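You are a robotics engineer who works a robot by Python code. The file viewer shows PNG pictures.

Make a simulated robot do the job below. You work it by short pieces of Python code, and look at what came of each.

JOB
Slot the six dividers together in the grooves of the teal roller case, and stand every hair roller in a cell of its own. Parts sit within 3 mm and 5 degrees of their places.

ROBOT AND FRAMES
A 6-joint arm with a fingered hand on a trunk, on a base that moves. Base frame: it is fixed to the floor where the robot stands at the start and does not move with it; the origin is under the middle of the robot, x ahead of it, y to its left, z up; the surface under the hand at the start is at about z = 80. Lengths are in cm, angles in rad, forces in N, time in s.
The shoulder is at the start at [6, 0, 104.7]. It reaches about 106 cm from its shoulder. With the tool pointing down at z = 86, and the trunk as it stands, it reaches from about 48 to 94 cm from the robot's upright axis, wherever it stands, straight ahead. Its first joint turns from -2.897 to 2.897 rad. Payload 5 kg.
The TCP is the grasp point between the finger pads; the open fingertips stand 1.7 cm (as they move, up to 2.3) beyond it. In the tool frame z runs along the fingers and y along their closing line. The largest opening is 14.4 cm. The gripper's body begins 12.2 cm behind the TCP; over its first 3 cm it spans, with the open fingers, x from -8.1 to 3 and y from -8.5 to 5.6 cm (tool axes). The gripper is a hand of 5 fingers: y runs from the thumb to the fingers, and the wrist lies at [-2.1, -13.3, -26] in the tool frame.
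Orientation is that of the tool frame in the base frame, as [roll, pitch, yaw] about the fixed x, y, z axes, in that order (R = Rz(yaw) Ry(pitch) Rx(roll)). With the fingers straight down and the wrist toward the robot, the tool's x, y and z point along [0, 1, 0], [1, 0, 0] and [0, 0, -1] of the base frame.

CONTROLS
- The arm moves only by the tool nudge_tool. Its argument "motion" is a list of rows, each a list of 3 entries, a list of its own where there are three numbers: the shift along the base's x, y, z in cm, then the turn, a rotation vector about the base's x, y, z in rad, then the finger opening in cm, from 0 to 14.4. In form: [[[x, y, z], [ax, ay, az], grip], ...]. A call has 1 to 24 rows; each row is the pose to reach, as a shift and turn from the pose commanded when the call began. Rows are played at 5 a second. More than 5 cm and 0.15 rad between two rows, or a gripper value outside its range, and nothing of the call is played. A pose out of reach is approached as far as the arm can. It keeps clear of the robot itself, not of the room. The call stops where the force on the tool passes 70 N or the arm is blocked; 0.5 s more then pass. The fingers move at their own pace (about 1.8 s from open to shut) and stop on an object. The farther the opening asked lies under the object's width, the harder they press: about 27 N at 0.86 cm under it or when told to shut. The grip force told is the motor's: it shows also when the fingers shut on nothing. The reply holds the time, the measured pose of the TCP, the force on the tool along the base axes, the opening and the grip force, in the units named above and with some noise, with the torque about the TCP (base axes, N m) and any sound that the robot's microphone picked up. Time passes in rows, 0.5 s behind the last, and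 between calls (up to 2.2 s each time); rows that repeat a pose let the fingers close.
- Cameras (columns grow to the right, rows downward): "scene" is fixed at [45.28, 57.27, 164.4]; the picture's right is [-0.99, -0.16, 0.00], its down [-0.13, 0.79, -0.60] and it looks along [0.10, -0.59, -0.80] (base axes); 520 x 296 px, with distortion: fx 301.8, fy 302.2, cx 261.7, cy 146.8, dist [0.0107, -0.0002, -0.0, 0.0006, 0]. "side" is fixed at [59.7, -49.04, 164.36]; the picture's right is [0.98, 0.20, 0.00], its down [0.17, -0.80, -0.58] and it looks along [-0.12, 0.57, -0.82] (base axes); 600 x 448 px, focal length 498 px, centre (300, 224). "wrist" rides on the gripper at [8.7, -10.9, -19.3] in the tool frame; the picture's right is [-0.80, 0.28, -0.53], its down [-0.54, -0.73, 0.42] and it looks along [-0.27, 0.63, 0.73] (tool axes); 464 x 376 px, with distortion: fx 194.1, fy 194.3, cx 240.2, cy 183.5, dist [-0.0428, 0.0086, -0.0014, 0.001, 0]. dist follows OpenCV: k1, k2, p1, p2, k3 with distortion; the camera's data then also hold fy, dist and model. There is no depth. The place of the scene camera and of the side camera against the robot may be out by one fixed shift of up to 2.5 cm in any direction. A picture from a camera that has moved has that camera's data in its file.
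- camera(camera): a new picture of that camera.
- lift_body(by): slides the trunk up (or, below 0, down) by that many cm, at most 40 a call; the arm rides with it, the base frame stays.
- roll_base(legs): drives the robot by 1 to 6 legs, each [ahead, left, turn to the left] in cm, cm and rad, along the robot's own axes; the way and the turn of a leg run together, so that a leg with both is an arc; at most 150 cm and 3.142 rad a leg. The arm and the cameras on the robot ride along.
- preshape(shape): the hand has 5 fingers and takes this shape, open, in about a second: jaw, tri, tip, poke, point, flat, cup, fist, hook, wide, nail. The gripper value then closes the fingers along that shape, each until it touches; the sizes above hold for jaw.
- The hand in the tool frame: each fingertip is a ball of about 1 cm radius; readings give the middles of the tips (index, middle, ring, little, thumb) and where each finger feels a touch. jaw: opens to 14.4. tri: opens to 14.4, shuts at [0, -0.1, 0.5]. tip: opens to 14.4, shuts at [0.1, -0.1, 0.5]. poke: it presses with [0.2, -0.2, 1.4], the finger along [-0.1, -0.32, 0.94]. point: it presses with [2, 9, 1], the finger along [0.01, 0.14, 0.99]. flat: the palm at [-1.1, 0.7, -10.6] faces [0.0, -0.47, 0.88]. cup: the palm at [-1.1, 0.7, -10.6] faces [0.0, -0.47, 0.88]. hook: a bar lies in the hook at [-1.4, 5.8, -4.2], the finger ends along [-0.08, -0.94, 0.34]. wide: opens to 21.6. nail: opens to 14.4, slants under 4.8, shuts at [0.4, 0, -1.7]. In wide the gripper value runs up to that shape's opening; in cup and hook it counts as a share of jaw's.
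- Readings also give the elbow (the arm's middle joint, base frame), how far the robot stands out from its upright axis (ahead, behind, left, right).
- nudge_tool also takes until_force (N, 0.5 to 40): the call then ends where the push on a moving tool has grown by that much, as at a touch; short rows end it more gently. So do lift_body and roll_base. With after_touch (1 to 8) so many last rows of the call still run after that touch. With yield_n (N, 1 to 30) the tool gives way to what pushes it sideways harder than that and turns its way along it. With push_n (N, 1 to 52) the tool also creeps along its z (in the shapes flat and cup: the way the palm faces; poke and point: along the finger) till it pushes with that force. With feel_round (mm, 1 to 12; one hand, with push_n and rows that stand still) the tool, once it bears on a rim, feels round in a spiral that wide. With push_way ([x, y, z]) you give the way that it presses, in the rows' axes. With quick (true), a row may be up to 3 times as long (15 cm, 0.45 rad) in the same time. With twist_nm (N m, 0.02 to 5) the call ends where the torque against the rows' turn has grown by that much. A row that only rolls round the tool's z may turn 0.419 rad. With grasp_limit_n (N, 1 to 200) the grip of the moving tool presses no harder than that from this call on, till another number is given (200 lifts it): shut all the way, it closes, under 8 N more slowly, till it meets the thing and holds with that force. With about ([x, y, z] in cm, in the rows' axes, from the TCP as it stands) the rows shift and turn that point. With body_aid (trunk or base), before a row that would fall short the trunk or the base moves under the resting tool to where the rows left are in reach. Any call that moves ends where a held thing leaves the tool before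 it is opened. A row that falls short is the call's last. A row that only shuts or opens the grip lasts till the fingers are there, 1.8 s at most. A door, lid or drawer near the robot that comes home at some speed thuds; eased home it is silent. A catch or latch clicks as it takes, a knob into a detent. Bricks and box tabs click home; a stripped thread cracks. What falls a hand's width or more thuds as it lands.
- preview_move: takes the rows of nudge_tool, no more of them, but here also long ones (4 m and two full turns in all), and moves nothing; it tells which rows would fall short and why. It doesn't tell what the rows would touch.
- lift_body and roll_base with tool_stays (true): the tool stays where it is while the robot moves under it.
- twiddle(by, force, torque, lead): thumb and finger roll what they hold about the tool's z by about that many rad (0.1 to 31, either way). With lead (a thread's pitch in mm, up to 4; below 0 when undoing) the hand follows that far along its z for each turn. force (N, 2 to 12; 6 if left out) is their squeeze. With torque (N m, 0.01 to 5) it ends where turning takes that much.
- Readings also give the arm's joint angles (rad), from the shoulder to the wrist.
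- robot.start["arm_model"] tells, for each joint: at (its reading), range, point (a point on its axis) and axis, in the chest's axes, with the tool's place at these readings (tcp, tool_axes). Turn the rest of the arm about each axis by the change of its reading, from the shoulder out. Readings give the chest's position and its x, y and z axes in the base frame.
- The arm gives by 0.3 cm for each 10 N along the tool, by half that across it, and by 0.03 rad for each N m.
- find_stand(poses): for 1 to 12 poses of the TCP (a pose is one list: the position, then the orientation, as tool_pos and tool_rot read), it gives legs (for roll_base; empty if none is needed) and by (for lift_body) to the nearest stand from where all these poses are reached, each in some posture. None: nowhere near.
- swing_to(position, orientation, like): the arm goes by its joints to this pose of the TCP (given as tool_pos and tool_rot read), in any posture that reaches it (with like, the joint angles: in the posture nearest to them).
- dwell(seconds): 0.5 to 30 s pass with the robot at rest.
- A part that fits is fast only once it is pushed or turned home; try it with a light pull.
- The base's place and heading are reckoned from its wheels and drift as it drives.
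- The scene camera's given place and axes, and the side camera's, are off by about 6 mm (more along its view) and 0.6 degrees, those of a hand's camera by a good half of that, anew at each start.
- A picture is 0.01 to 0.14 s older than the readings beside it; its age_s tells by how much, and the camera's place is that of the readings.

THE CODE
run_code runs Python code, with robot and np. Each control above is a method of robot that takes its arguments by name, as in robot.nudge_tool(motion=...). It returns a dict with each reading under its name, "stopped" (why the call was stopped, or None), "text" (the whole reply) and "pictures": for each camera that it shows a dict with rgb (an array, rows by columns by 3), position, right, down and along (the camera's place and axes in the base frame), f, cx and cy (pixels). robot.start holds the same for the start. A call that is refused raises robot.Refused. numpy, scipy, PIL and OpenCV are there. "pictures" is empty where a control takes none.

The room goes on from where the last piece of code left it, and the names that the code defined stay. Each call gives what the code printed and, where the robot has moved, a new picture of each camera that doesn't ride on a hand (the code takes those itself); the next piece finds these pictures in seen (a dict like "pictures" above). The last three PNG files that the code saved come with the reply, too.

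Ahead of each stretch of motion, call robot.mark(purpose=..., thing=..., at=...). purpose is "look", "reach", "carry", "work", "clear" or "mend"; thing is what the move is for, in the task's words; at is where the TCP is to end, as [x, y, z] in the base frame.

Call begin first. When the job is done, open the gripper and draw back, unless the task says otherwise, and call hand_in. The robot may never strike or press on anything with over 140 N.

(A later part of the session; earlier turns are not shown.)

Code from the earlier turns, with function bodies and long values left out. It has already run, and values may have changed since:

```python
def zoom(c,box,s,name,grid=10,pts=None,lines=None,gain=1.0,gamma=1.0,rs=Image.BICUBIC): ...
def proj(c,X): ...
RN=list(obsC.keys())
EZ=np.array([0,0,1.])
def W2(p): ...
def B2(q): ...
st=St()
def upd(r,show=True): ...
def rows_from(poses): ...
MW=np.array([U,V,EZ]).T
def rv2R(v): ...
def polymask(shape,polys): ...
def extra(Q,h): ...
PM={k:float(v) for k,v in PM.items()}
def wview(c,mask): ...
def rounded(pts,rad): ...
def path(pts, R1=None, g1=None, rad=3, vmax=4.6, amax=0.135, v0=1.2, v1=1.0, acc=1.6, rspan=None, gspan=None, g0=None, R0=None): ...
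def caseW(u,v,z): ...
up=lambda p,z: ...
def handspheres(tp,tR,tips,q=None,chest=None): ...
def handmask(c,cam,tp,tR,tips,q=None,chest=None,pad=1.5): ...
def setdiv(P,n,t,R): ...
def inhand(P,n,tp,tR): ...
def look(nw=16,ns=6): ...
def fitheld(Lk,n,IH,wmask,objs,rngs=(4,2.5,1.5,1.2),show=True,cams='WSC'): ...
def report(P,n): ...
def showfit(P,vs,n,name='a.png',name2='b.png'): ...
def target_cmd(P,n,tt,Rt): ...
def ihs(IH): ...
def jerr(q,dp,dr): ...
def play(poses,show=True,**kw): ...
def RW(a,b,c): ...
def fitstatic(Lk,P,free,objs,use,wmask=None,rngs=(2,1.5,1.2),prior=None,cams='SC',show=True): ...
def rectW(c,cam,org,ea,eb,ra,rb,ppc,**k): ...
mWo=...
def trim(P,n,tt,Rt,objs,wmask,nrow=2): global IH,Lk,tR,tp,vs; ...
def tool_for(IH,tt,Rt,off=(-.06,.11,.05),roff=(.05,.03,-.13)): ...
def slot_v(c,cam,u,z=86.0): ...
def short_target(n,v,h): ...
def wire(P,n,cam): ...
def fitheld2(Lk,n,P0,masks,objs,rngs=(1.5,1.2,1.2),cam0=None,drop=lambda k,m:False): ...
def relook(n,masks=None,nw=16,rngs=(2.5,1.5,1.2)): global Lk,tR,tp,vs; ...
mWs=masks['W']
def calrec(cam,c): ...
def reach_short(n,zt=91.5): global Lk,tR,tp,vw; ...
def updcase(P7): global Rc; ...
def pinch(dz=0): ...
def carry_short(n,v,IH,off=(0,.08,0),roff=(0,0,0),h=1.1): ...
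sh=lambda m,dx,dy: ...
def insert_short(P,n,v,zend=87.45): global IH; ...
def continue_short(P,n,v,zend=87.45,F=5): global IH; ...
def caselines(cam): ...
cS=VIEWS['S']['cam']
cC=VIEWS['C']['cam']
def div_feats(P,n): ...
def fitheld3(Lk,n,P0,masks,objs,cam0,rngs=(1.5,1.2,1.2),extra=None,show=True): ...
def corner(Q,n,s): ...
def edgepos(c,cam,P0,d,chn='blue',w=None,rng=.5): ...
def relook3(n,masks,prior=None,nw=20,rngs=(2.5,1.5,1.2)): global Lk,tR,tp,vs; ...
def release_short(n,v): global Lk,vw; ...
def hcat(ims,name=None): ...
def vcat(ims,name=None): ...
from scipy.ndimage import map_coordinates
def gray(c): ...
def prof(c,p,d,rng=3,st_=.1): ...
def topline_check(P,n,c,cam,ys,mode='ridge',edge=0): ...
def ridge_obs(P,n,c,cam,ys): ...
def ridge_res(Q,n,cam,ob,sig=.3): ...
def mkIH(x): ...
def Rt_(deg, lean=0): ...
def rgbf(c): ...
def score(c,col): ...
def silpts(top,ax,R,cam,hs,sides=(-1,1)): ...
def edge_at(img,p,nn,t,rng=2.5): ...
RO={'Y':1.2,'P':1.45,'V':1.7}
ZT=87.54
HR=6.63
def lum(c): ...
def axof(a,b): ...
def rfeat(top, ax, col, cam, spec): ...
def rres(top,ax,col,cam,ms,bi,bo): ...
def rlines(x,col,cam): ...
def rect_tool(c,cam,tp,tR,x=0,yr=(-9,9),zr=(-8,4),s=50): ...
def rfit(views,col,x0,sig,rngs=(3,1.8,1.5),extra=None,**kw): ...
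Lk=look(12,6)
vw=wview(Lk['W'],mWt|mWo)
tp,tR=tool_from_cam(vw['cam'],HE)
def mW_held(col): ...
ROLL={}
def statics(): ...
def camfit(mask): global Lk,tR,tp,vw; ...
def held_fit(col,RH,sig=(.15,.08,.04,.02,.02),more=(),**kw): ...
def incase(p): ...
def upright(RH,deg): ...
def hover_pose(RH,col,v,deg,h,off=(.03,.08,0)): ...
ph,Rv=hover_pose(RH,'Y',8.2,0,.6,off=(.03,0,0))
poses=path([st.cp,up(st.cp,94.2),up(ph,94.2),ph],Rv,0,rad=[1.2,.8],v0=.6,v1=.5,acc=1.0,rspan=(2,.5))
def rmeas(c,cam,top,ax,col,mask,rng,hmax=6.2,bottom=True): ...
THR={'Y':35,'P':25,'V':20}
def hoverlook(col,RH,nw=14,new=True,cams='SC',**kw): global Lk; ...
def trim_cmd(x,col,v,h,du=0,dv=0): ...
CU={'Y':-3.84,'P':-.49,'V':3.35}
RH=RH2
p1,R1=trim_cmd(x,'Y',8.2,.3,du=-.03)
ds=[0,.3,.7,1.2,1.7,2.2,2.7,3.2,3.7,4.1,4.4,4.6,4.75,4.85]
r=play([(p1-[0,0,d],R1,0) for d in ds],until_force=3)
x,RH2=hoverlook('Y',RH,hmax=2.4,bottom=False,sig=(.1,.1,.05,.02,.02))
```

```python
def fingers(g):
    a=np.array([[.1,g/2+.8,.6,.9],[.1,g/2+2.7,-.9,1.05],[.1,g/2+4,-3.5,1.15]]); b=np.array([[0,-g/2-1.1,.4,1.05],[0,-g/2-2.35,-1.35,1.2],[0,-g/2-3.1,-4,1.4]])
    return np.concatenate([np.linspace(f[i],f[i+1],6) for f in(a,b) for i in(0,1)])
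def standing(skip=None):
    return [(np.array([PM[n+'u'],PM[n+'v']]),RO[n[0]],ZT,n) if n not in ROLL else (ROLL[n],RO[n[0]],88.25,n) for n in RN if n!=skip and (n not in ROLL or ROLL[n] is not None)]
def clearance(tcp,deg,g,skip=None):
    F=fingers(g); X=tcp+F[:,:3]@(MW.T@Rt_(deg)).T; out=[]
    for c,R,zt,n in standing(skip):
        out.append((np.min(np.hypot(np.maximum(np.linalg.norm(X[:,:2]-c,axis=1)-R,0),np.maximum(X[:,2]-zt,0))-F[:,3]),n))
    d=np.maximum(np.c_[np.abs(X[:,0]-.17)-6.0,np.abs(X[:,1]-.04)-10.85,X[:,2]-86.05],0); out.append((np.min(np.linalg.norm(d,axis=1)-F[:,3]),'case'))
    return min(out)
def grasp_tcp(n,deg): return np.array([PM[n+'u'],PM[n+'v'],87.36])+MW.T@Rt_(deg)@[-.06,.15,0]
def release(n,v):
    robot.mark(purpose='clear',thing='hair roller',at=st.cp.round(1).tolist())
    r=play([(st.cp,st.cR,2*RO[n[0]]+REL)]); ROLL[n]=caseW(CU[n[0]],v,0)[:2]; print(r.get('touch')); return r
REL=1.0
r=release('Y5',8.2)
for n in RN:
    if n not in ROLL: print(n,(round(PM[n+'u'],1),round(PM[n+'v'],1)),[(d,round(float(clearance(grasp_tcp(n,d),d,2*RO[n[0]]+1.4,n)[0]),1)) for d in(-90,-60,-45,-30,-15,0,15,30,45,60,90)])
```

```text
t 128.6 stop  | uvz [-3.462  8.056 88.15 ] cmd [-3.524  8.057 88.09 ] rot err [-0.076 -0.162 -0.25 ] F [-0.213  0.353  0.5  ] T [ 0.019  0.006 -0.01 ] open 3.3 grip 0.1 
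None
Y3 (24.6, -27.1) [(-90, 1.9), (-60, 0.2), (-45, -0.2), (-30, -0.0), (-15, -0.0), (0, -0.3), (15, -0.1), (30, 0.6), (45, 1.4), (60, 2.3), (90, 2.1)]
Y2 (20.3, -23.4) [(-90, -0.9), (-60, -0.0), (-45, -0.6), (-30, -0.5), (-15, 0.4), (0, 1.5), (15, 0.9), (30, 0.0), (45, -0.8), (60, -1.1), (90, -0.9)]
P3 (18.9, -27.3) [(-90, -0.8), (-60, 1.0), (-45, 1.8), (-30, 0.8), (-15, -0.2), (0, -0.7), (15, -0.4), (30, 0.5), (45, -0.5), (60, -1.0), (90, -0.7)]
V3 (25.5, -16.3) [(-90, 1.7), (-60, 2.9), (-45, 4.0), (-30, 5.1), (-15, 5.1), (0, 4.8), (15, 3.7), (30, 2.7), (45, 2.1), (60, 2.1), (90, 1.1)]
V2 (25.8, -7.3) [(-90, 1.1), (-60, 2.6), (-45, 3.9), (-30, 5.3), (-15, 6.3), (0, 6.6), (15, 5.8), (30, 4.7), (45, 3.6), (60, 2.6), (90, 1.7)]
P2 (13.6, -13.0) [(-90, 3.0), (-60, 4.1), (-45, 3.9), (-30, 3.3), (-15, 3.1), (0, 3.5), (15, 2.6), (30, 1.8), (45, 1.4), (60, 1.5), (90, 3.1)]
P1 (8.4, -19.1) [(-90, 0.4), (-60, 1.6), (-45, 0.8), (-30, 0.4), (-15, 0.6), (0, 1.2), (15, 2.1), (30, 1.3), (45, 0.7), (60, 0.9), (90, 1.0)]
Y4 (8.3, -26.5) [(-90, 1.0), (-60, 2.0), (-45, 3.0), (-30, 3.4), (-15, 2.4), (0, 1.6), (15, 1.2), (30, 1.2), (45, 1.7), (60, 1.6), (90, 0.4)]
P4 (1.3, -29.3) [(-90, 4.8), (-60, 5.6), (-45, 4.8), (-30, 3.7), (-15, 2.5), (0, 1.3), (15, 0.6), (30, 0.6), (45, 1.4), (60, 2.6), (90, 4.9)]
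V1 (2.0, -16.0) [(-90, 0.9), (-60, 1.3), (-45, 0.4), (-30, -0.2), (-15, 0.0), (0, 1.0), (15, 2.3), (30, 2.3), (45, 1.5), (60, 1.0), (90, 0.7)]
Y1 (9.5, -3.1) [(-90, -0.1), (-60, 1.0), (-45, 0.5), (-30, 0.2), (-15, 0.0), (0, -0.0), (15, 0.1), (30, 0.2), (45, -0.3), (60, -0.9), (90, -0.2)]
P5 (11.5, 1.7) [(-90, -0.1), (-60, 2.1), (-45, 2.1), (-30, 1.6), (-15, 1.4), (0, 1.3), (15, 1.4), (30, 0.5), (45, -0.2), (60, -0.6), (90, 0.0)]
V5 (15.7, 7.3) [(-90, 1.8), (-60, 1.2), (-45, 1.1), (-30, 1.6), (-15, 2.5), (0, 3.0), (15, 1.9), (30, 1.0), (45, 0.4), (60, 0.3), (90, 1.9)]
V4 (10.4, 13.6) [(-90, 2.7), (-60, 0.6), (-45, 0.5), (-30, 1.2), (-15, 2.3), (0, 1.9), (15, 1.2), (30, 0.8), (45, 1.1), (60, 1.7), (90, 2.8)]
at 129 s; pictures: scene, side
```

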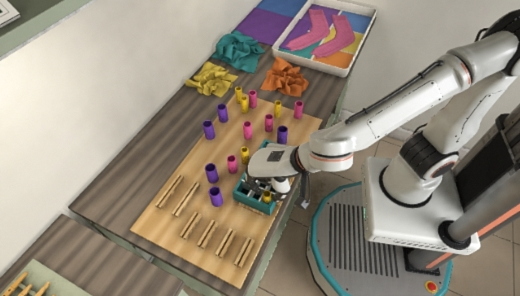

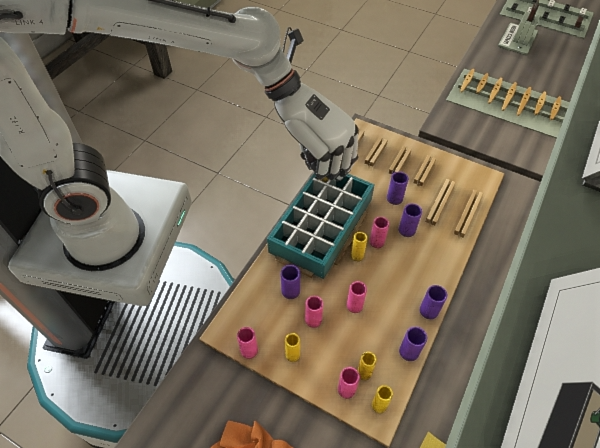

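```python
def mW_open(g):
    d=(g-3.9)/.5; dx,dy=-.9*d,1.9*d
    th=[(212+dx,248+dy),(215+dx,241+dy),(223+dx,237+dy),(232+dx,239+dy),(246,238+dy)]
    return polymask(mWs.shape,[[(464,376),(464,190),(310,120),(283,135),(245,178),(231+.6*d,200-1.6*d),(231+.6*d,211-1.6*d),(238+.6*d,213-1.6*d),(248+d,210-d),(252,210)]+th[::-1]+[(218+dx,266+dy),(245,281+dy),(275,284+dy),(330,250),(360,310),(440,376)]])
def reach(n,deg,zt=92.0):
    global Lk,RH,xs
    col=n[0]; g=2*RO[col]+1.5; pg=B2(grasp_tcp(n,deg)-[.05,.08,-.03])
    robot.mark(purpose='reach',thing='hair roller',at=pg.round(1).tolist())
    poses=path([st.cp,up(st.cp,zt),up(pg,zt),pg],Rt_(deg),g,rad=[2.0,2.2],v0=.8,v1=.6,acc=1.3,rspan=(2.8,3.2),gspan=(2.8,3.5))
    cl=min(clearance(W2(p),np.degrees(np.arctan2(*(MW.T@R)[1::-1,1])),gg,n) for p,R,gg in poses[2:]); print('rows',len(poses),'clear',cl); assert cl[0]>.3
    pv=robot.preview_move(motion=rows_from(poses)); assert 'every row is in reach' in pv['text'],pv['text']
    r=play(poses); assert r['stopped'] is None and not r.get('touch'),r['text']
    ROLL[n]=None; Lk=look(10,6); camfit(mW_open(g)|mWo)
    xs,M,sd=rfit([(Lk['W'],vw['cam'],mW_open(g))],col,np.r_[PM[n+'u'],PM[n+'v'],ZT,0,0],np.array([.3,.3,.03,.001,.001]))
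    q=tR.T@(xs[:3]-tp); print('tool',tp,len(vw['ms']),'roller moved',xs[:2]-[PM[n+'u'],PM[n+'v']],'in tool',q,len(M[0]))
    zoom(Lk['W'],(170,170,290,280),6,'b.png',gamma=.8,lines=rlines(xs,col,vw['cam']),pts=[m[1] for m in M[0]])
    RH=(np.array([q[0]+.02,-.14,q[2]+.05]),np.array([0,0,-1.])); return q
def pinchr():
    r=play([(st.cp,st.cR,0)],grasp_limit_n=10); print(r['fingertips'][::4],r['touch'])
    assert r['grip_force']>6 and r['touch'][0] is not None and r['touch'][4] is not None
    return r
def foot_clear(tcp,col):
    zb=tcp[2]-HR+.1; out=[]
    for c,R,zt,n in standing(): out.append((np.hypot(max(np.linalg.norm(tcp[:2]-c)-R-RO[col],0),max(zb-zt,0)),n))
    out.append((np.linalg.norm(np.maximum([abs(tcp[0]-.17)-6-RO[col],abs(tcp[1]-.04)-10.85-RO[col],zb-86.1],0)),'case'))
    return min(out)
def carry(n,v,deg=0,h=.6,need=.55,off=(.04,.08,0)):
    col=n[0]; ph,Rv=hover_pose(RH,col,v,deg,h,off=off)
    robot.mark(purpose='carry',thing='hair roller',at=(ph-[0,0,4.4+h]).round(1).tolist())
    for zt,r0 in[(z,r) for z in(94.3,94.8,95.3,95.8,96.3,96.8) for r in(4,2.5,1.4)]:
        zb=zt+st.cp[2]-W2(st.cp)[2]; pts=[st.cp,up(st.cp,zt),up(ph,zt),ph]; rad=[r0,min(1.6,zt-W2(ph)[2]-.2)]
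        D=rounded(pts,rad); cl=min(foot_clear(W2(p)+MW.T@Rv@RH[0]*[1,1,0],col) for p in D if np.linalg.norm(p-ph)>.7 and np.linalg.norm(p-st.cp)>.7)
        mid=[p for p in D if np.linalg.norm((p-ph)[:2])>.35 and np.linalg.norm((p-st.cp)[:2])>.35]
        cm=min(foot_clear(W2(p),col) for p in mid)
        if cl[0]>.25 and cm[0]>need+.25: break
    else: raise Exception((cl,cm))
    poses=path(pts,Rv,0,rad=rad,v0=.6,v1=.5,acc=1.1,rspan=(2.5,1.5)); print('carry z',zt,rad,'rows',len(poses),cl,cm)
    pv=robot.preview_move(motion=rows_from(poses)); assert 'every row is in reach' in pv['text'],pv['text']
    r=play(poses); print(r['touch']); assert r['stopped'] is None and r['grip_force']>6
    return r
q=reach('V4',0)
```

```text
rows 8 clear (np.float64(1.8132487541727957), 'case')
t 130.7 stop  | uvz [10.601 13.492 87.44 ] cmd [10.485 13.484 87.39 ] rot err [ 0.     0.034 -0.02 ] F [-0.25   0.132  0.4  ] T [-0.006  0.019  0.   ] open 4.67 grip 0.0 
tool [10.479 13.536 87.435] 104 roller moved [ 0.026 -0.016] in tool [ 0.072 -0.068 -0.1  ] 33
at 131 s; pictures: scene, side, b.png
```

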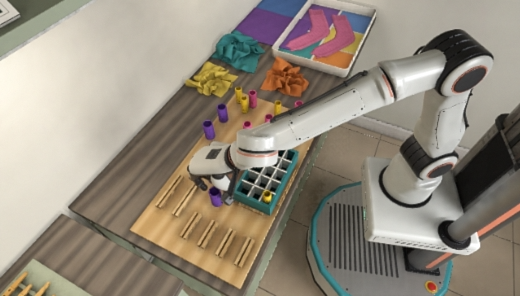

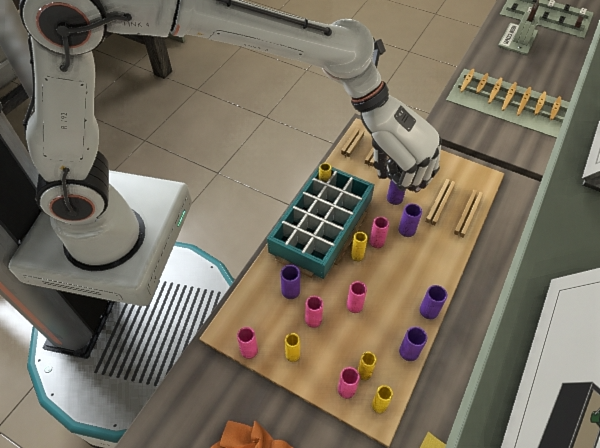

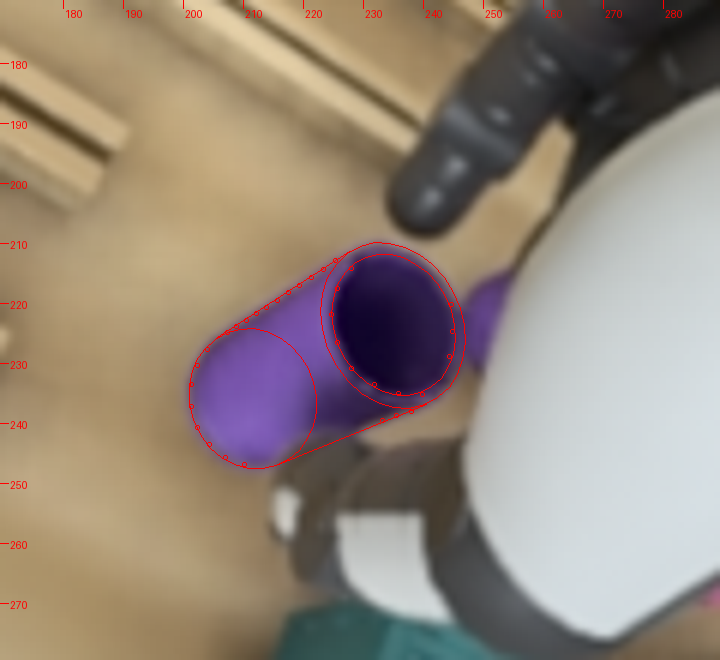

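```python
def placed_check(n,cams='SC',show=True):
    c0=ROLL[n]; x,M,sd=rfit([(Lk[k],{'S':cS,'C':cC}[k],None) for k in cams],n[0],np.r_[c0,88.25,0,0],np.array([.3,.3,.15,.002,.002]),hmax=2.0,bottom=False)
    print('placed',n,'off',(x[:2]-c0).round(2),'top z',x[2].round(2),[len(m) for m in M]); return x
placed_check('Y5')
r=pinchr(); r=carry('V4',8.2); x,RH=hoverlook('V',RH,sig=(.15,.1,.06,.03,.03))
```

```text
placed Y5 off [-0.03  0.1 ] top z 88.28 [22, 22]
t 132.2 stop  | uvz [10.595 13.511 87.45 ] cmd [10.485 13.484 87.39 ] rot err [ 0.     0.034 -0.02 ] F [0.199 0.375 0.1  ] T [ 0.012 -0.007 -0.01 ] open 2.91 grip 9.5 
[[0.12, 2.32, 0.65], [0.0, -2.6, 0.37]] [[0.05, 1.62, 0.59], None, None, None, [-0.17, -1.69, 0.44]]
code86:21: RuntimeWarning: invalid value encountered in divide
  R=MW.T@Rt_(deg); a=R@RH[1]; k=np.cross(a,EZ); return rv2R(k/np.linalg.norm(k)*np.arcsin(np.linalg.norm(k)))@R
Traceback (most recent call last):
  File "code92", line 5, in <module>
    r=pinchr(); r=carry('V4',8.2); x,RH=hoverlook('V',RH,sig=(.15,.1,.06,.03,.03))
                  ~~~~~^^^^^^^^^^
  File "code91", line 32, in carry
    D=rounded(pts,rad); cl=min(foot_clear(W2(p)+MW.T@Rv@RH[0]*[1,1,0],col) for p in D if np.linalg.norm(p-ph)>.7 and np.linalg.norm(p-st.cp)>.7)
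  File "code17", line 16, in rounded
    n=max(1,int(np.linalg.norm(b-a)/.1)); d+=[a+(b-a)*k/n for k in range(1,n+1)]
            ~~~^^^^^^^^^^^^^^^^^^^^^^^^
ValueError: cannot convert float NaN to integer
at 132 s; pictures: scene, side
```

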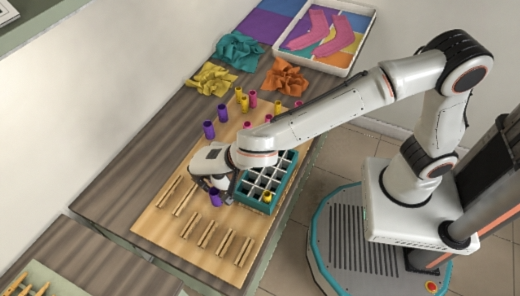

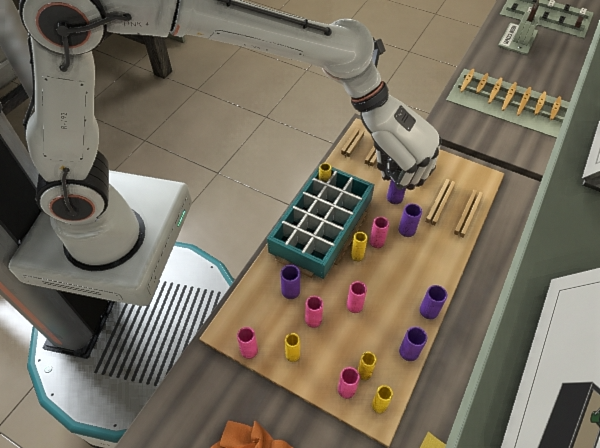

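```python
def upright(RH,deg):
    R=MW.T@Rt_(deg); return rv2R(np.cross(R@RH[1],EZ))@R
r=carry('V4',8.2); x,RH=hoverlook('V',RH,sig=(.15,.1,.06,.03,.03))
```

```text
carry z 94.3 [4, np.float64(0.9197052440641358)] rows 7 (np.float64(1.2363200045347753), 'case') (np.float64(1.2363200045347753), 'case')
t 133.9 stop  | uvz [ 3.739  8.252 93.12 ] cmd [ 3.65  8.05 93.18] rot err [ 0.172 -0.149 -0.135] F [-0.14  -0.566 -1.2  ] T [ 0.004  0.022 -0.01 ] open 2.87 grip 9.9 
[[0.17, 1.62, 0.58], None, None, None, [-0.03, -1.7, 0.39]]
tool [ 3.598  8.18  93.216] top [ 3.437  8.224 93.336] bottom [ 3.361  8.296 86.707] tilt [ 0.7 -0.6] RH [ 0.066  0.04  -0.119] [-0.01   0.021] [32, 21, 36] 172 [ 0.    -0.076 -0.35   0.046 -0.267 -0.036]
at 134 s; pictures: scene, side, a.png
```

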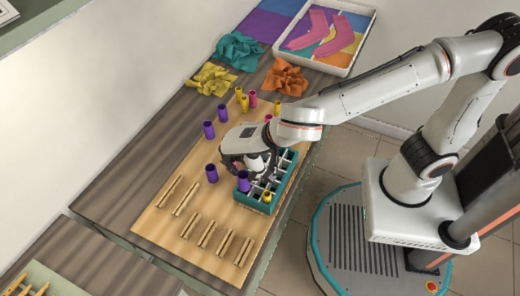

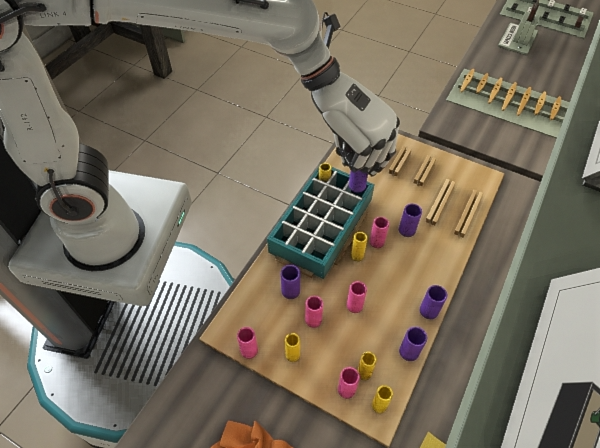

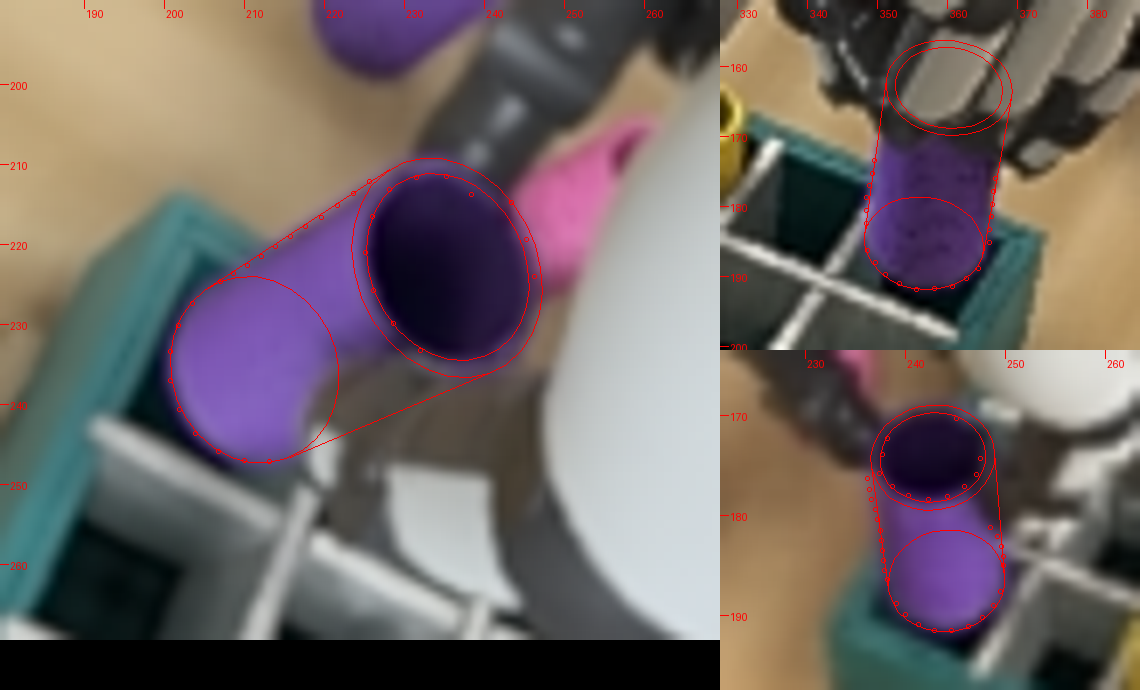

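```python
def lower(n,x,v,zb=81.57,F=3,du=0,dv=0):
    col=n[0]; p1,R1=trim_cmd(x,col,v,.3,du,dv); tot=86.3-zb; print('trim',W2(p1)-W2(st.cp))
    ds=[0,.25]+list(np.arange(.65,tot-.5,.48))+[tot-.4,tot-.15,tot]
    r=play([(p1-[0,0,d],R1,0) for d in ds],until_force=F); print(r['touch'])
    global Lk
    Lk=look(10,4); camfit(mW_held(col)|mWo); xx,M,RH2=held_fit(col,RH,hmax=2.2,bottom=False,sig=(.1,.1,.05,.02,.02))
    print('top',incase(xx[:3]),'foot z',(xx[2]-HR).round(2),'RH',RH2[0],RH2[1][:2],len(M[0]))
    zoom(Lk['W'],(180,190,270,270),8,'b.png',gamma=.8,lines=rlines(xx,col,vw['cam']))
    return xx,r
xx,r=lower('V4',x,8.2)
```

```text
trim [-0.085 -0.025 -0.404]
t 137.0 stop  | uvz [ 3.586  8.205 88.11 ] cmd [ 3.565  8.025 88.047] rot err [-0.172 -0.182 -0.071] F [ 0.941 -0.338  1.7  ] T [ 0.007  0.012 -0.02 ] open 2.88 grip 10.5 
[[0.08, 1.6, 0.57], None, None, None, [0.11, -1.72, 0.47]]
top [ 3.356  8.255 88.252] foot z 81.62 RH [ 0.154  0.02  -0.113] [-0.011  0.015] 15
at 137 s; pictures: scene, side, b.png
```

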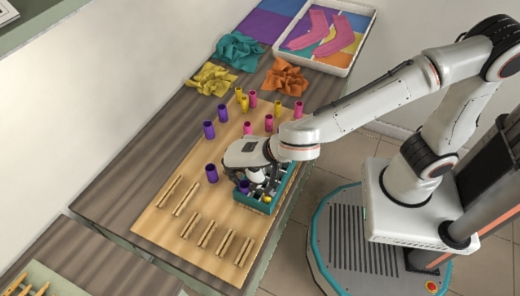

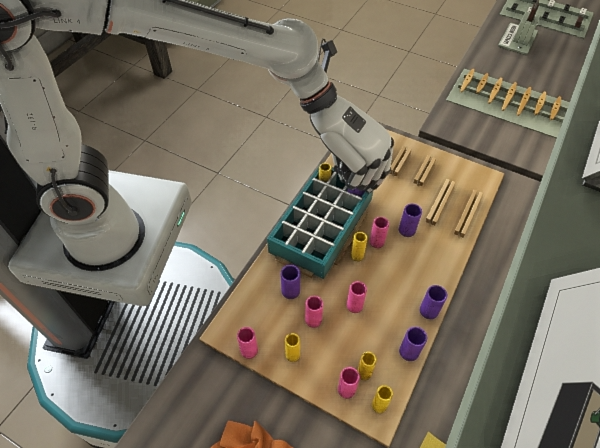

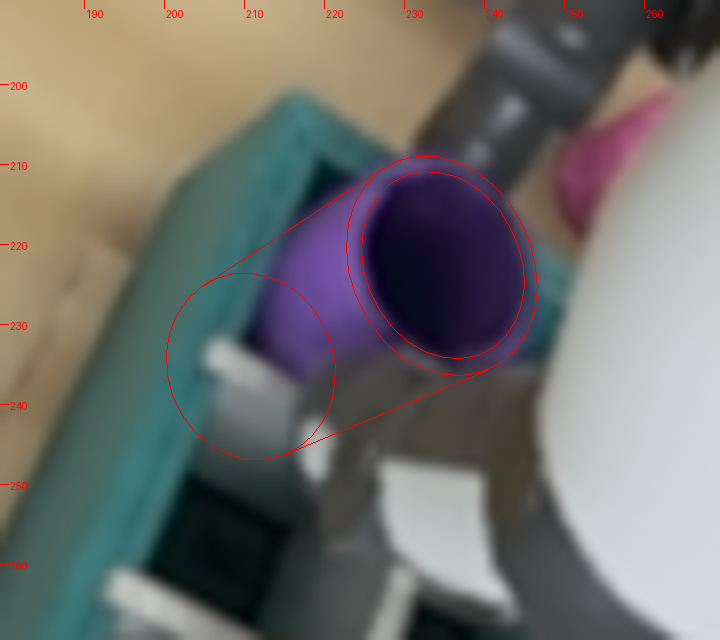

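```python
YC={'Y':-.13,'P':-.07,'V':0.0}
def grasp_tcp(n,deg): return np.array([PM[n+'u'],PM[n+'v'],87.33])+MW.T@Rt_(deg)@[-.06,-YC[n[0]],0]
def fetch(n,v,dpick=0,dplace=0,check=(),**kw):
    global RH,x
    q=reach(n,dpick)
    for m in check: placed_check(m)
    assert abs(q[0]-.06)<.25 and abs(q[1]-YC[n[0]])<.35 and q[2]<0.0,q
    RH[0][1]=YC[n[0]]; RH=(RH[0],np.array([0,.01,-1.]))
    pinchr(); carry(n,v,dplace,**kw); x,RH=hoverlook(n[0],RH,sig=(.15,.1,.06,.03,.03))
release('V4',8.2); fetch('V5',4.1,check=['V4'])
```

```text
t 138.5 stop  | uvz [ 3.678  8.076 88.   ] cmd [ 3.565  8.025 88.047] rot err [-0.229 -0.181 -0.186] F [ 0.544  0.272 -0.1  ] T [-0.018  0.026  0.03 ] open 4.49 grip 0.2 
None
rows 7 clear (np.float64(2.0799999999999956), 'V4')
t 140.3 stop  | uvz [15.49   7.191 87.26 ] cmd [15.641  7.158 87.36 ] rot err [ 0.     0.206 -0.02 ] F [ 0.346 -0.103  0.9  ] T [ 0.026  0.018 -0.04 ] open 4.82 grip 0.0 
tool [15.634  7.286 87.333] 99 roller moved [ 0.067 -0.06 ] in tool [-0.049  0.126 -0.204] 33
placed V4 off [-0.04  0.05] top z 88.36 [17, 22]
t 141.6 stop  | uvz [15.481  7.188 87.3  ] cmd [15.641  7.158 87.36 ] rot err [ 0.057 -0.149 -0.134] F [-1.581  0.037  0.3  ] T [-0.035  0.01  -0.02 ] open 3.19 grip 9.8 
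[[0.13, 2.11, 0.49], [-0.06, -2.91, 0.39]] [[0.11, 1.36, 0.47], None, None, None, [-0.08, -1.93, 0.37]]
carry z 96.3 [4, 1.6] rows 8 (np.float64(0.7723279897363156), 'V4') (np.float64(1.0164242541487971), 'V4')
t 143.6 stop  | uvz [ 3.583  4.134 93.06 ] cmd [ 3.495  4.072 93.076] rot err [ 0.     0.023 -0.02 ] F [-0.191 -0.059  0.2  ] T [-0.035  0.01  -0.04 ] open 2.93 grip 10.1 
[[0.19, 1.56, 0.6], None, None, None, [-0.05, -1.94, 0.35]]
tool [ 3.45   4.154 93.12 ] top [ 3.093  4.192 93.304] bottom [ 3.105  4.193 86.674] tilt [-0.1 -0. ] RH [ 0.061 -0.17  -0.187] [-0.003  0.016] [29, 18, 35] 173 [-0.482 -0.132 -0.35  -0.024 -0.431 -0.112]
at 144 s; pictures: scene, side, b.png, a.png
```

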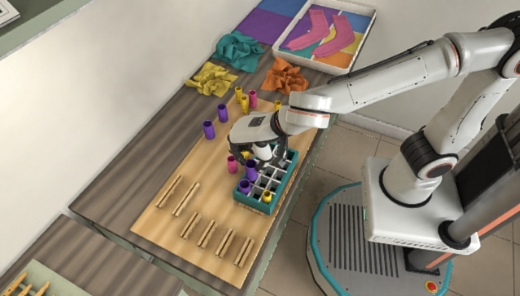

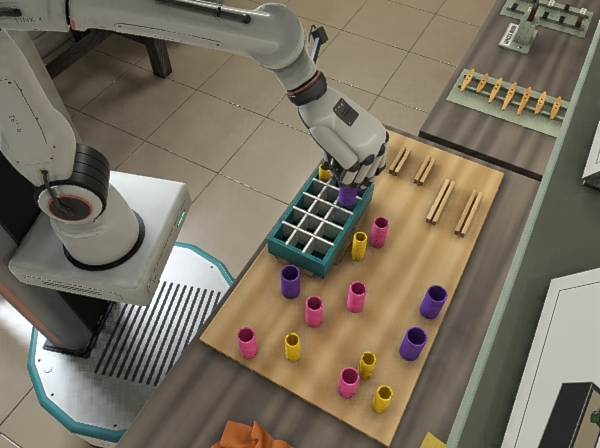

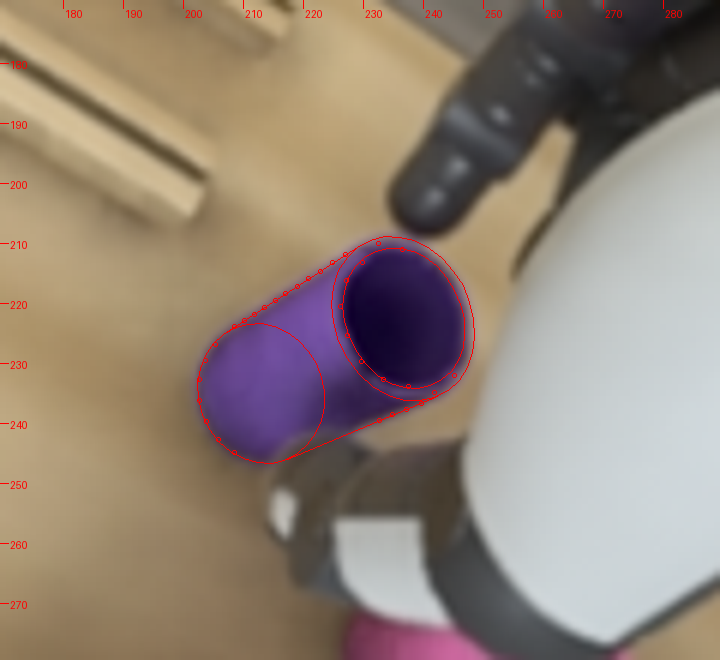

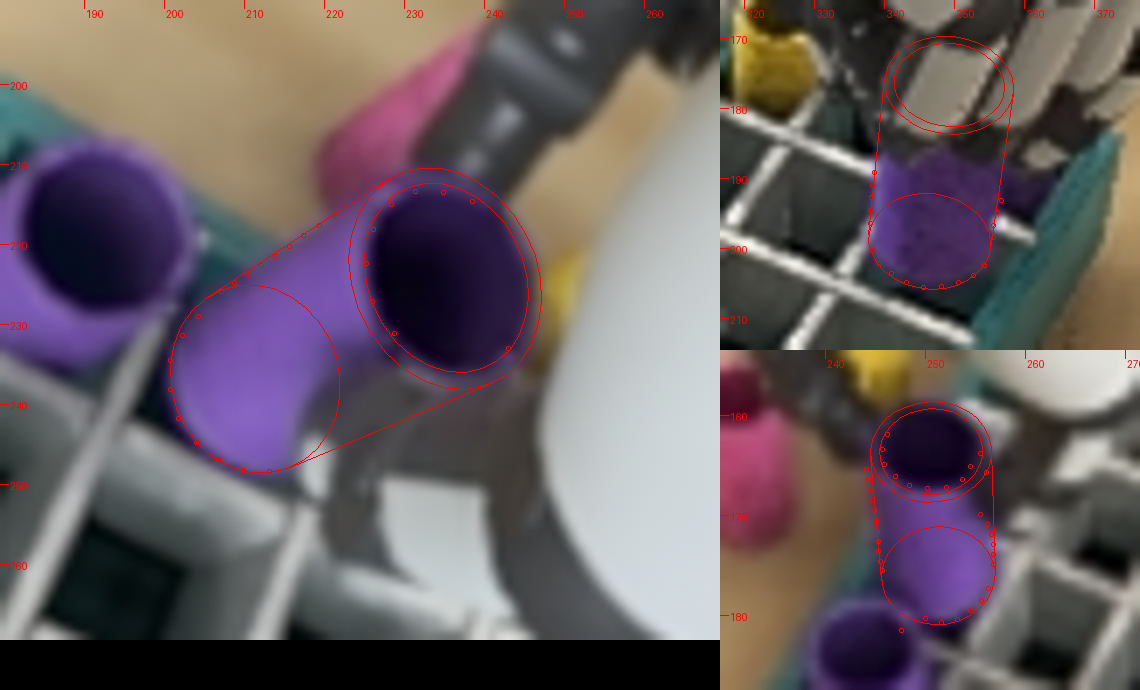

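```python
def put(n,v,**kw):
    xx,r=lower(n,x,v,**kw); e=incase(xx[:3])-[CU[n[0]],v,0]
    assert xx[2]-HR<81.85 and abs(e[0])<.2 and abs(e[1])<.2,(xx,e)
    release(n,v)
put('V5',4.1)
print([(d,clearance(grasp_tcp('Y1',d),d,3.9,'Y1')) for d in(-60,-55,-50,-45)])
fetch('Y1',4.1,dpick=-52,check=['V5'])
```

```text
trim [ 0.256 -0.093 -0.374]
t 146.7 stop  | uvz [ 3.706  4.141 88.11 ] cmd [ 3.751  3.978 87.971] rot err [ 0.008 -0.075 -0.249] F [-1.5    0.794  2.2  ] T [-0.017 -0.047  0.03 ] open 2.93 grip 9.5 
[[0.27, 1.51, 0.59], None, None, None, [0.0, -1.95, 0.38]]
top [ 3.321  4.1   88.268] foot z 81.64 RH [ 0.05  -0.2   -0.185] [0.007 0.023] 13
t 148.2 stop  | uvz [ 3.706  4.141 88.08 ] cmd [ 3.751  3.978 87.971] rot err [ 0.008 -0.075 -0.249] F [-0.096 -0.029 -0.5  ] T [ 0.015 -0.048 -0.01 ] open 4.45 grip 0.2 
None
[(-60, (np.float64(0.9977273108837157), 'case')), (-55, (np.float64(0.8085090570664546), 'case')), (-50, (np.float64(0.6359427674478064), 'case')), (-45, (np.float64(0.48178432089782186), 'case'))]
rows 11 clear (np.float64(0.6754264891998238), 'case')
t 150.8 stop  | uvz [ 9.579 -3.249 87.37 ] cmd [ 9.514 -3.363 87.36 ] rot err [-0.009  0.066  0.242] F [ 0.5   -0.265  0.1  ] T [ 0.081 -0.059  0.   ] open 4.05 grip 0.0 
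tool [ 9.5   -3.25  87.337] 142 roller moved [-0.     0.033] in tool [ 0.111 -0.091 -0.196] 39
placed V5 off [-0.01 -0.03] top z 88.26 [0, 22]
t 152.5 stop  | uvz [ 9.572 -3.262 87.38 ] cmd [ 9.514 -3.363 87.36 ] rot err [0.081 0.137 0.242] F [-0.007 -0.316 -1.   ] T [-0.025  0.013 -0.02 ] open 2.11 grip 10.5 
[[0.28, 1.72, 0.48], [-0.02, -2.34, 0.43]] [[0.23, 0.93, 0.51], None, None, None, [0.05, -1.45, 0.43]]
carry z 95.8 [4, 1.6] rows 11 (np.float64(1.042904489972967), 'V5') (np.float64(1.075802337510893), 'V5')
t 155.2 stop  | uvz [-3.545  4.107 93.19 ] cmd [-3.565  3.941 93.085] rot err [-0.057 -0.034 -0.192] F [-0.037 -0.221  0.4  ] T [ 0.018 -0.057 -0.03 ] open 2.02 grip 10.0 
[[0.06, 1.08, 0.51], None, None, None, [0.0, -1.16, 0.23]]
tool [-3.646  4.089 93.143] top [-3.823  4.221 93.245] bottom [-4.008  4.292 86.618] tilt [ 1.6 -0.6] RH [ 0.183  0.008 -0.102] [-0.014  0.042] [33, 22, 42] 65 [-0.356  0.02  -0.35  -0.159 -0.447 -0.111]
at 155 s; pictures: scene, side, b.png, a.png
```

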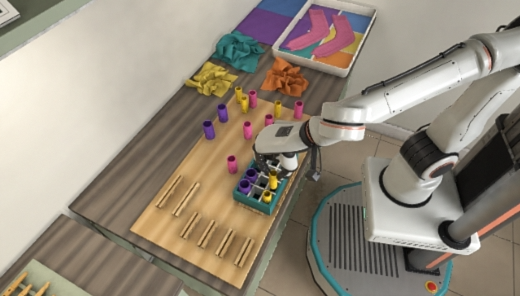

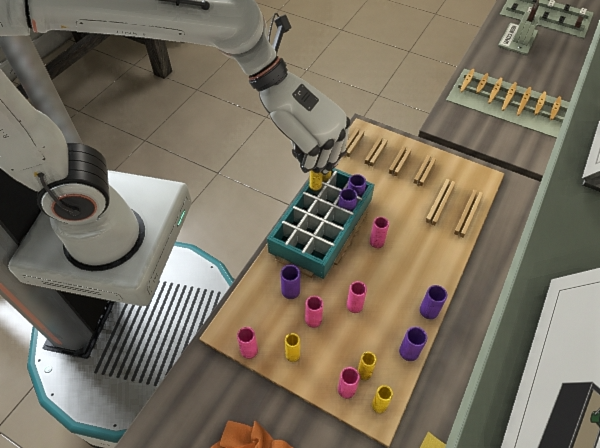

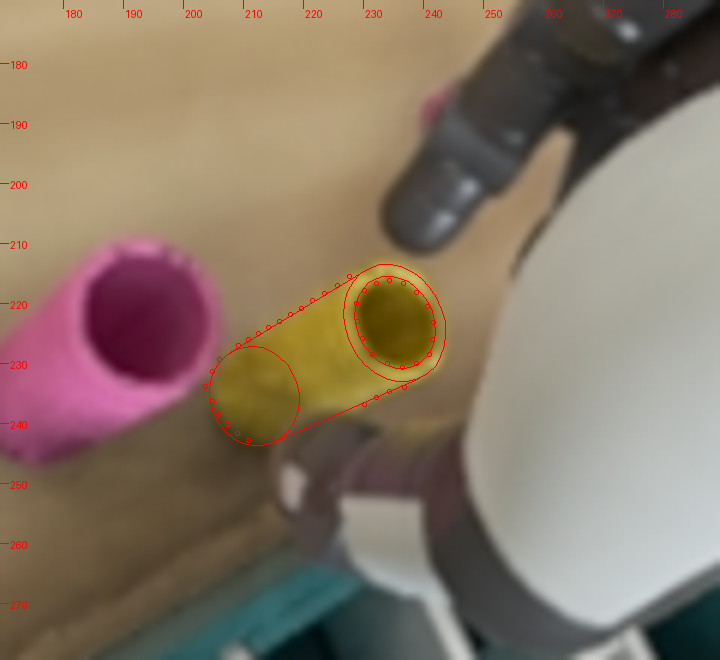

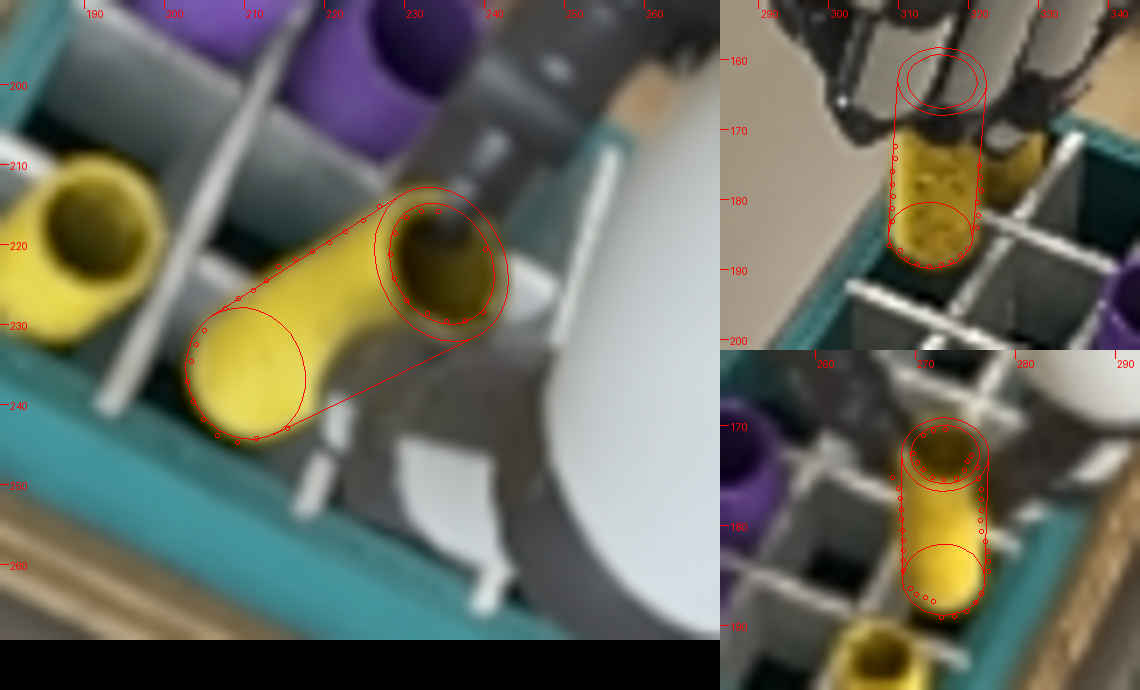

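```python
put('Y1',4.1,du=-.04)
fetch('V2',0,check=['Y1'])
```

```text
trim [-0.053 -0.122 -0.309]
t 158.3 stop  | uvz [-3.548  3.981 88.11 ] cmd [-3.619  3.819 88.046] rot err [ 0.053  0.188 -0.242] F [ 0.059 -0.191  1.   ] T [ 0.044 -0.007 -0.02 ] open 2.01 grip 10.1 
[[0.09, 0.99, 0.44], None, None, None, [0.05, -1.24, 0.45]]
top [-3.921  4.162 88.301] foot z 81.67 RH [ 0.256 -0.043 -0.088] [-0.002  0.041] 15
t 159.8 stop  | uvz [-3.551  3.959 88.07 ] cmd [-3.619  3.819 88.046] rot err [ 0.053  0.188 -0.242] F [-0.625  0.331  0.3  ] T [ 0.006 -0.019  0.   ] open 3.62 grip 0.2 
None
rows 11 clear (np.float64(2.0699494279033837), 'V5')
t 162.6 stop  | uvz [25.822 -7.449 87.4  ] cmd [25.709 -7.472 87.36 ] rot err [-0.057  0.091  0.037] F [-0.066 -0.125 -0.7  ] T [ 0.027 -0.054 -0.02 ] open 4.88 grip 0.0 
tool [25.776 -7.427 87.606] 81 roller moved [ 0.106 -0.078] in tool [0.017 0.089 0.063] 38
placed Y1 off [-0.08  0.02] top z 88.31 [22, 22]
Traceback (most recent call last):
  File "code97", line 2, in <module>
    fetch('V2',0,check=['Y1'])
    ~~~~~^^^^^^^^^^^^^^^^^^^^^
  File "code95", line 7, in fetch
    assert abs(q[0]-.06)<.25 and abs(q[1]-YC[n[0]])<.35 and q[2]<0.0,q
           ^^^^^^^^^^^^^^^^^^^^^^^^^^^^^^^^^^^^^^^^^^^^^^^^^^^^^^^^^
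AssertionError: [0.017 0.089 0.063]
at 163 s; pictures: scene, side, b.png
```

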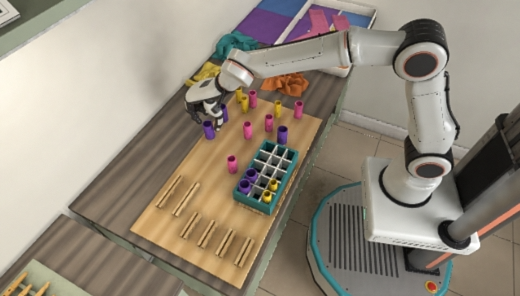

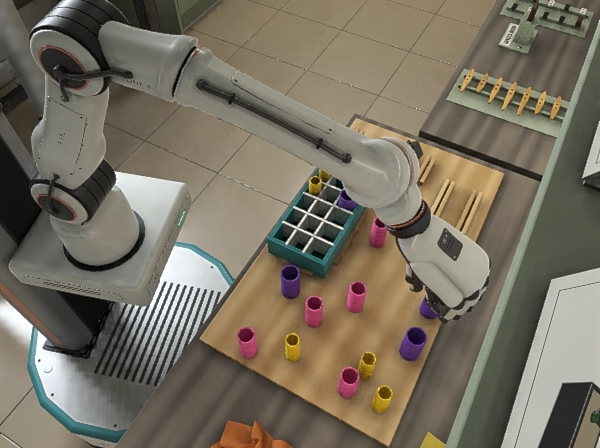

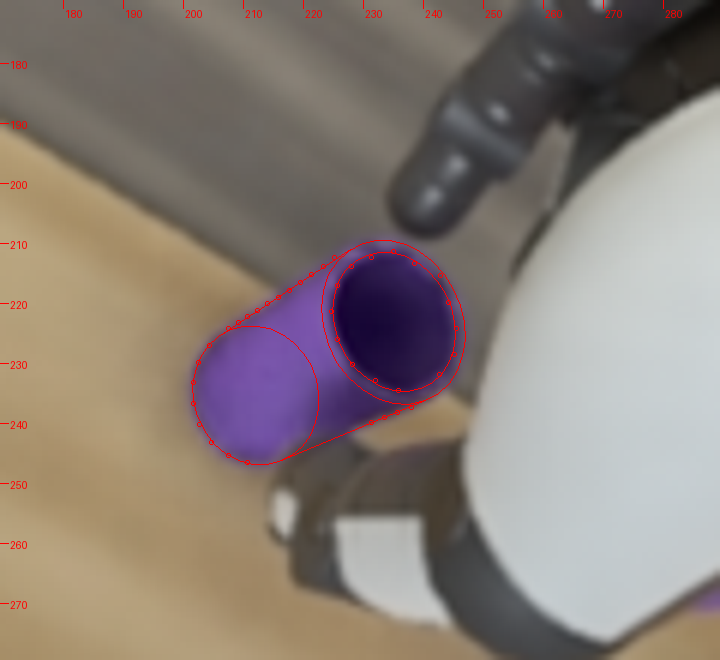

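```python
def pinchr(dz=0):
    r=play([(st.cp-[0,0,dz],st.cR,0)],grasp_limit_n=10); print(r['fingertips'][::4],r['touch'])
    assert r['grip_force']>6 and r['touch'][0] is not None and r['touch'][4] is not None
    return r
RH=(np.array([.08,-.05,-.15]),np.array([0,.015,-1.]))
pinchr(.12); carry('V2',0); x,RH=hoverlook('V',RH,sig=(.15,.1,.12,.03,.03))
```

```text
t 163.3 stop  | uvz [25.847 -7.462 87.35 ] cmd [25.709 -7.472 87.24 ] rot err [-0.057 -0.034  0.038] F [-0.191 -0.059 -0.1  ] T [-0.01  -0.003  0.01 ] open 3.73 grip 0.1 
Traceback (most recent call last):
  File "code98", line 6, in <module>
    pinchr(.12); carry('V2',0); x,RH=hoverlook('V',RH,sig=(.15,.1,.12,.03,.03))
    ~~~~~~^^^^^
  File "code98", line 2, in pinchr
    r=play([(st.cp-[0,0,dz],st.cR,0)],grasp_limit_n=10); print(r['fingertips'][::4],r['touch'])
                                                                                    ~^^^^^^^^^
KeyError: 'touch'
at 163 s; pictures: scene, side
```

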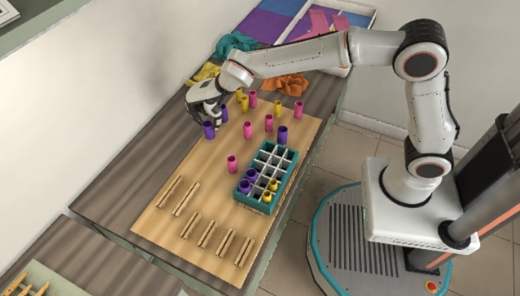

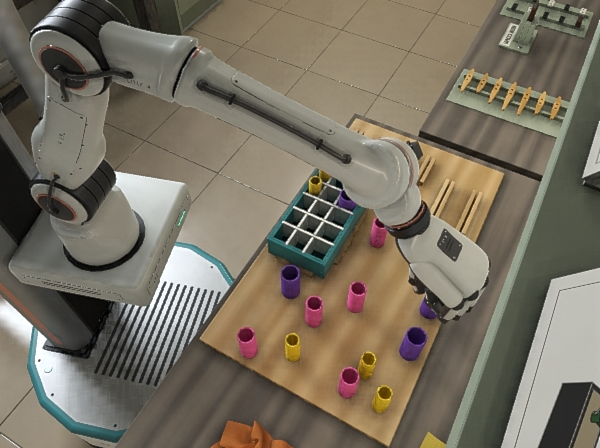

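```python
r=upd(robot.dwell(seconds=.5),False); print(r['opening'],r['grip_force'],r.get('touch'))
assert r['grip_force']>6 and r['touch'][0] is not None and r['touch'][4] is not None
def pinchr(dz=0):
    r=play(([(st.cp-[0,0,dz],st.cR,st.g)] if dz else [])+[(st.cp-[0,0,dz],st.cR,0)],grasp_limit_n=10); print(r['fingertips'][::4],r.get('touch'))
    assert r['grip_force']>6 and r['touch'][0] is not None and r['touch'][4] is not None
    return r
carry('V2',0); x,RH=hoverlook('V',RH,sig=(.15,.1,.12,.03,.03))
```

```text
3.08 10.0 [[-0.15, 1.61, 0.54], None, None, None, [0.06, -1.83, 0.44]]
carry z 94.3 [4, np.float64(1.0192331534410954)] rows 10 (np.float64(0.8800563041569467), 'V5') (np.float64(1.0045994504620437), 'V5')
t 166.5 stop  | uvz [ 3.488 -0.08  93.03 ] cmd [ 3.528 -0.138 93.081] rot err [ 0.115  0.138 -0.077] F [ 0.72  -0.301  0.5  ] T [ 0.021 -0.035 -0.01 ] open 2.96 grip 10.2 
[[-0.08, 1.62, 0.48], None, None, None, [0.11, -1.73, 0.38]]
tool [ 3.391 -0.071 93.194] top [ 3.198 -0.042 93.397] bottom [ 3.308 -0.077 86.768] tilt [-0.9  0.3] RH [ 0.051 -0.022 -0.203] [0.004 0.003] [28, 18, 35] 199 [-0.35  -0.188 -0.35   0.106 -0.451 -0.096]
at 166 s; pictures: scene, side, a.png
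```

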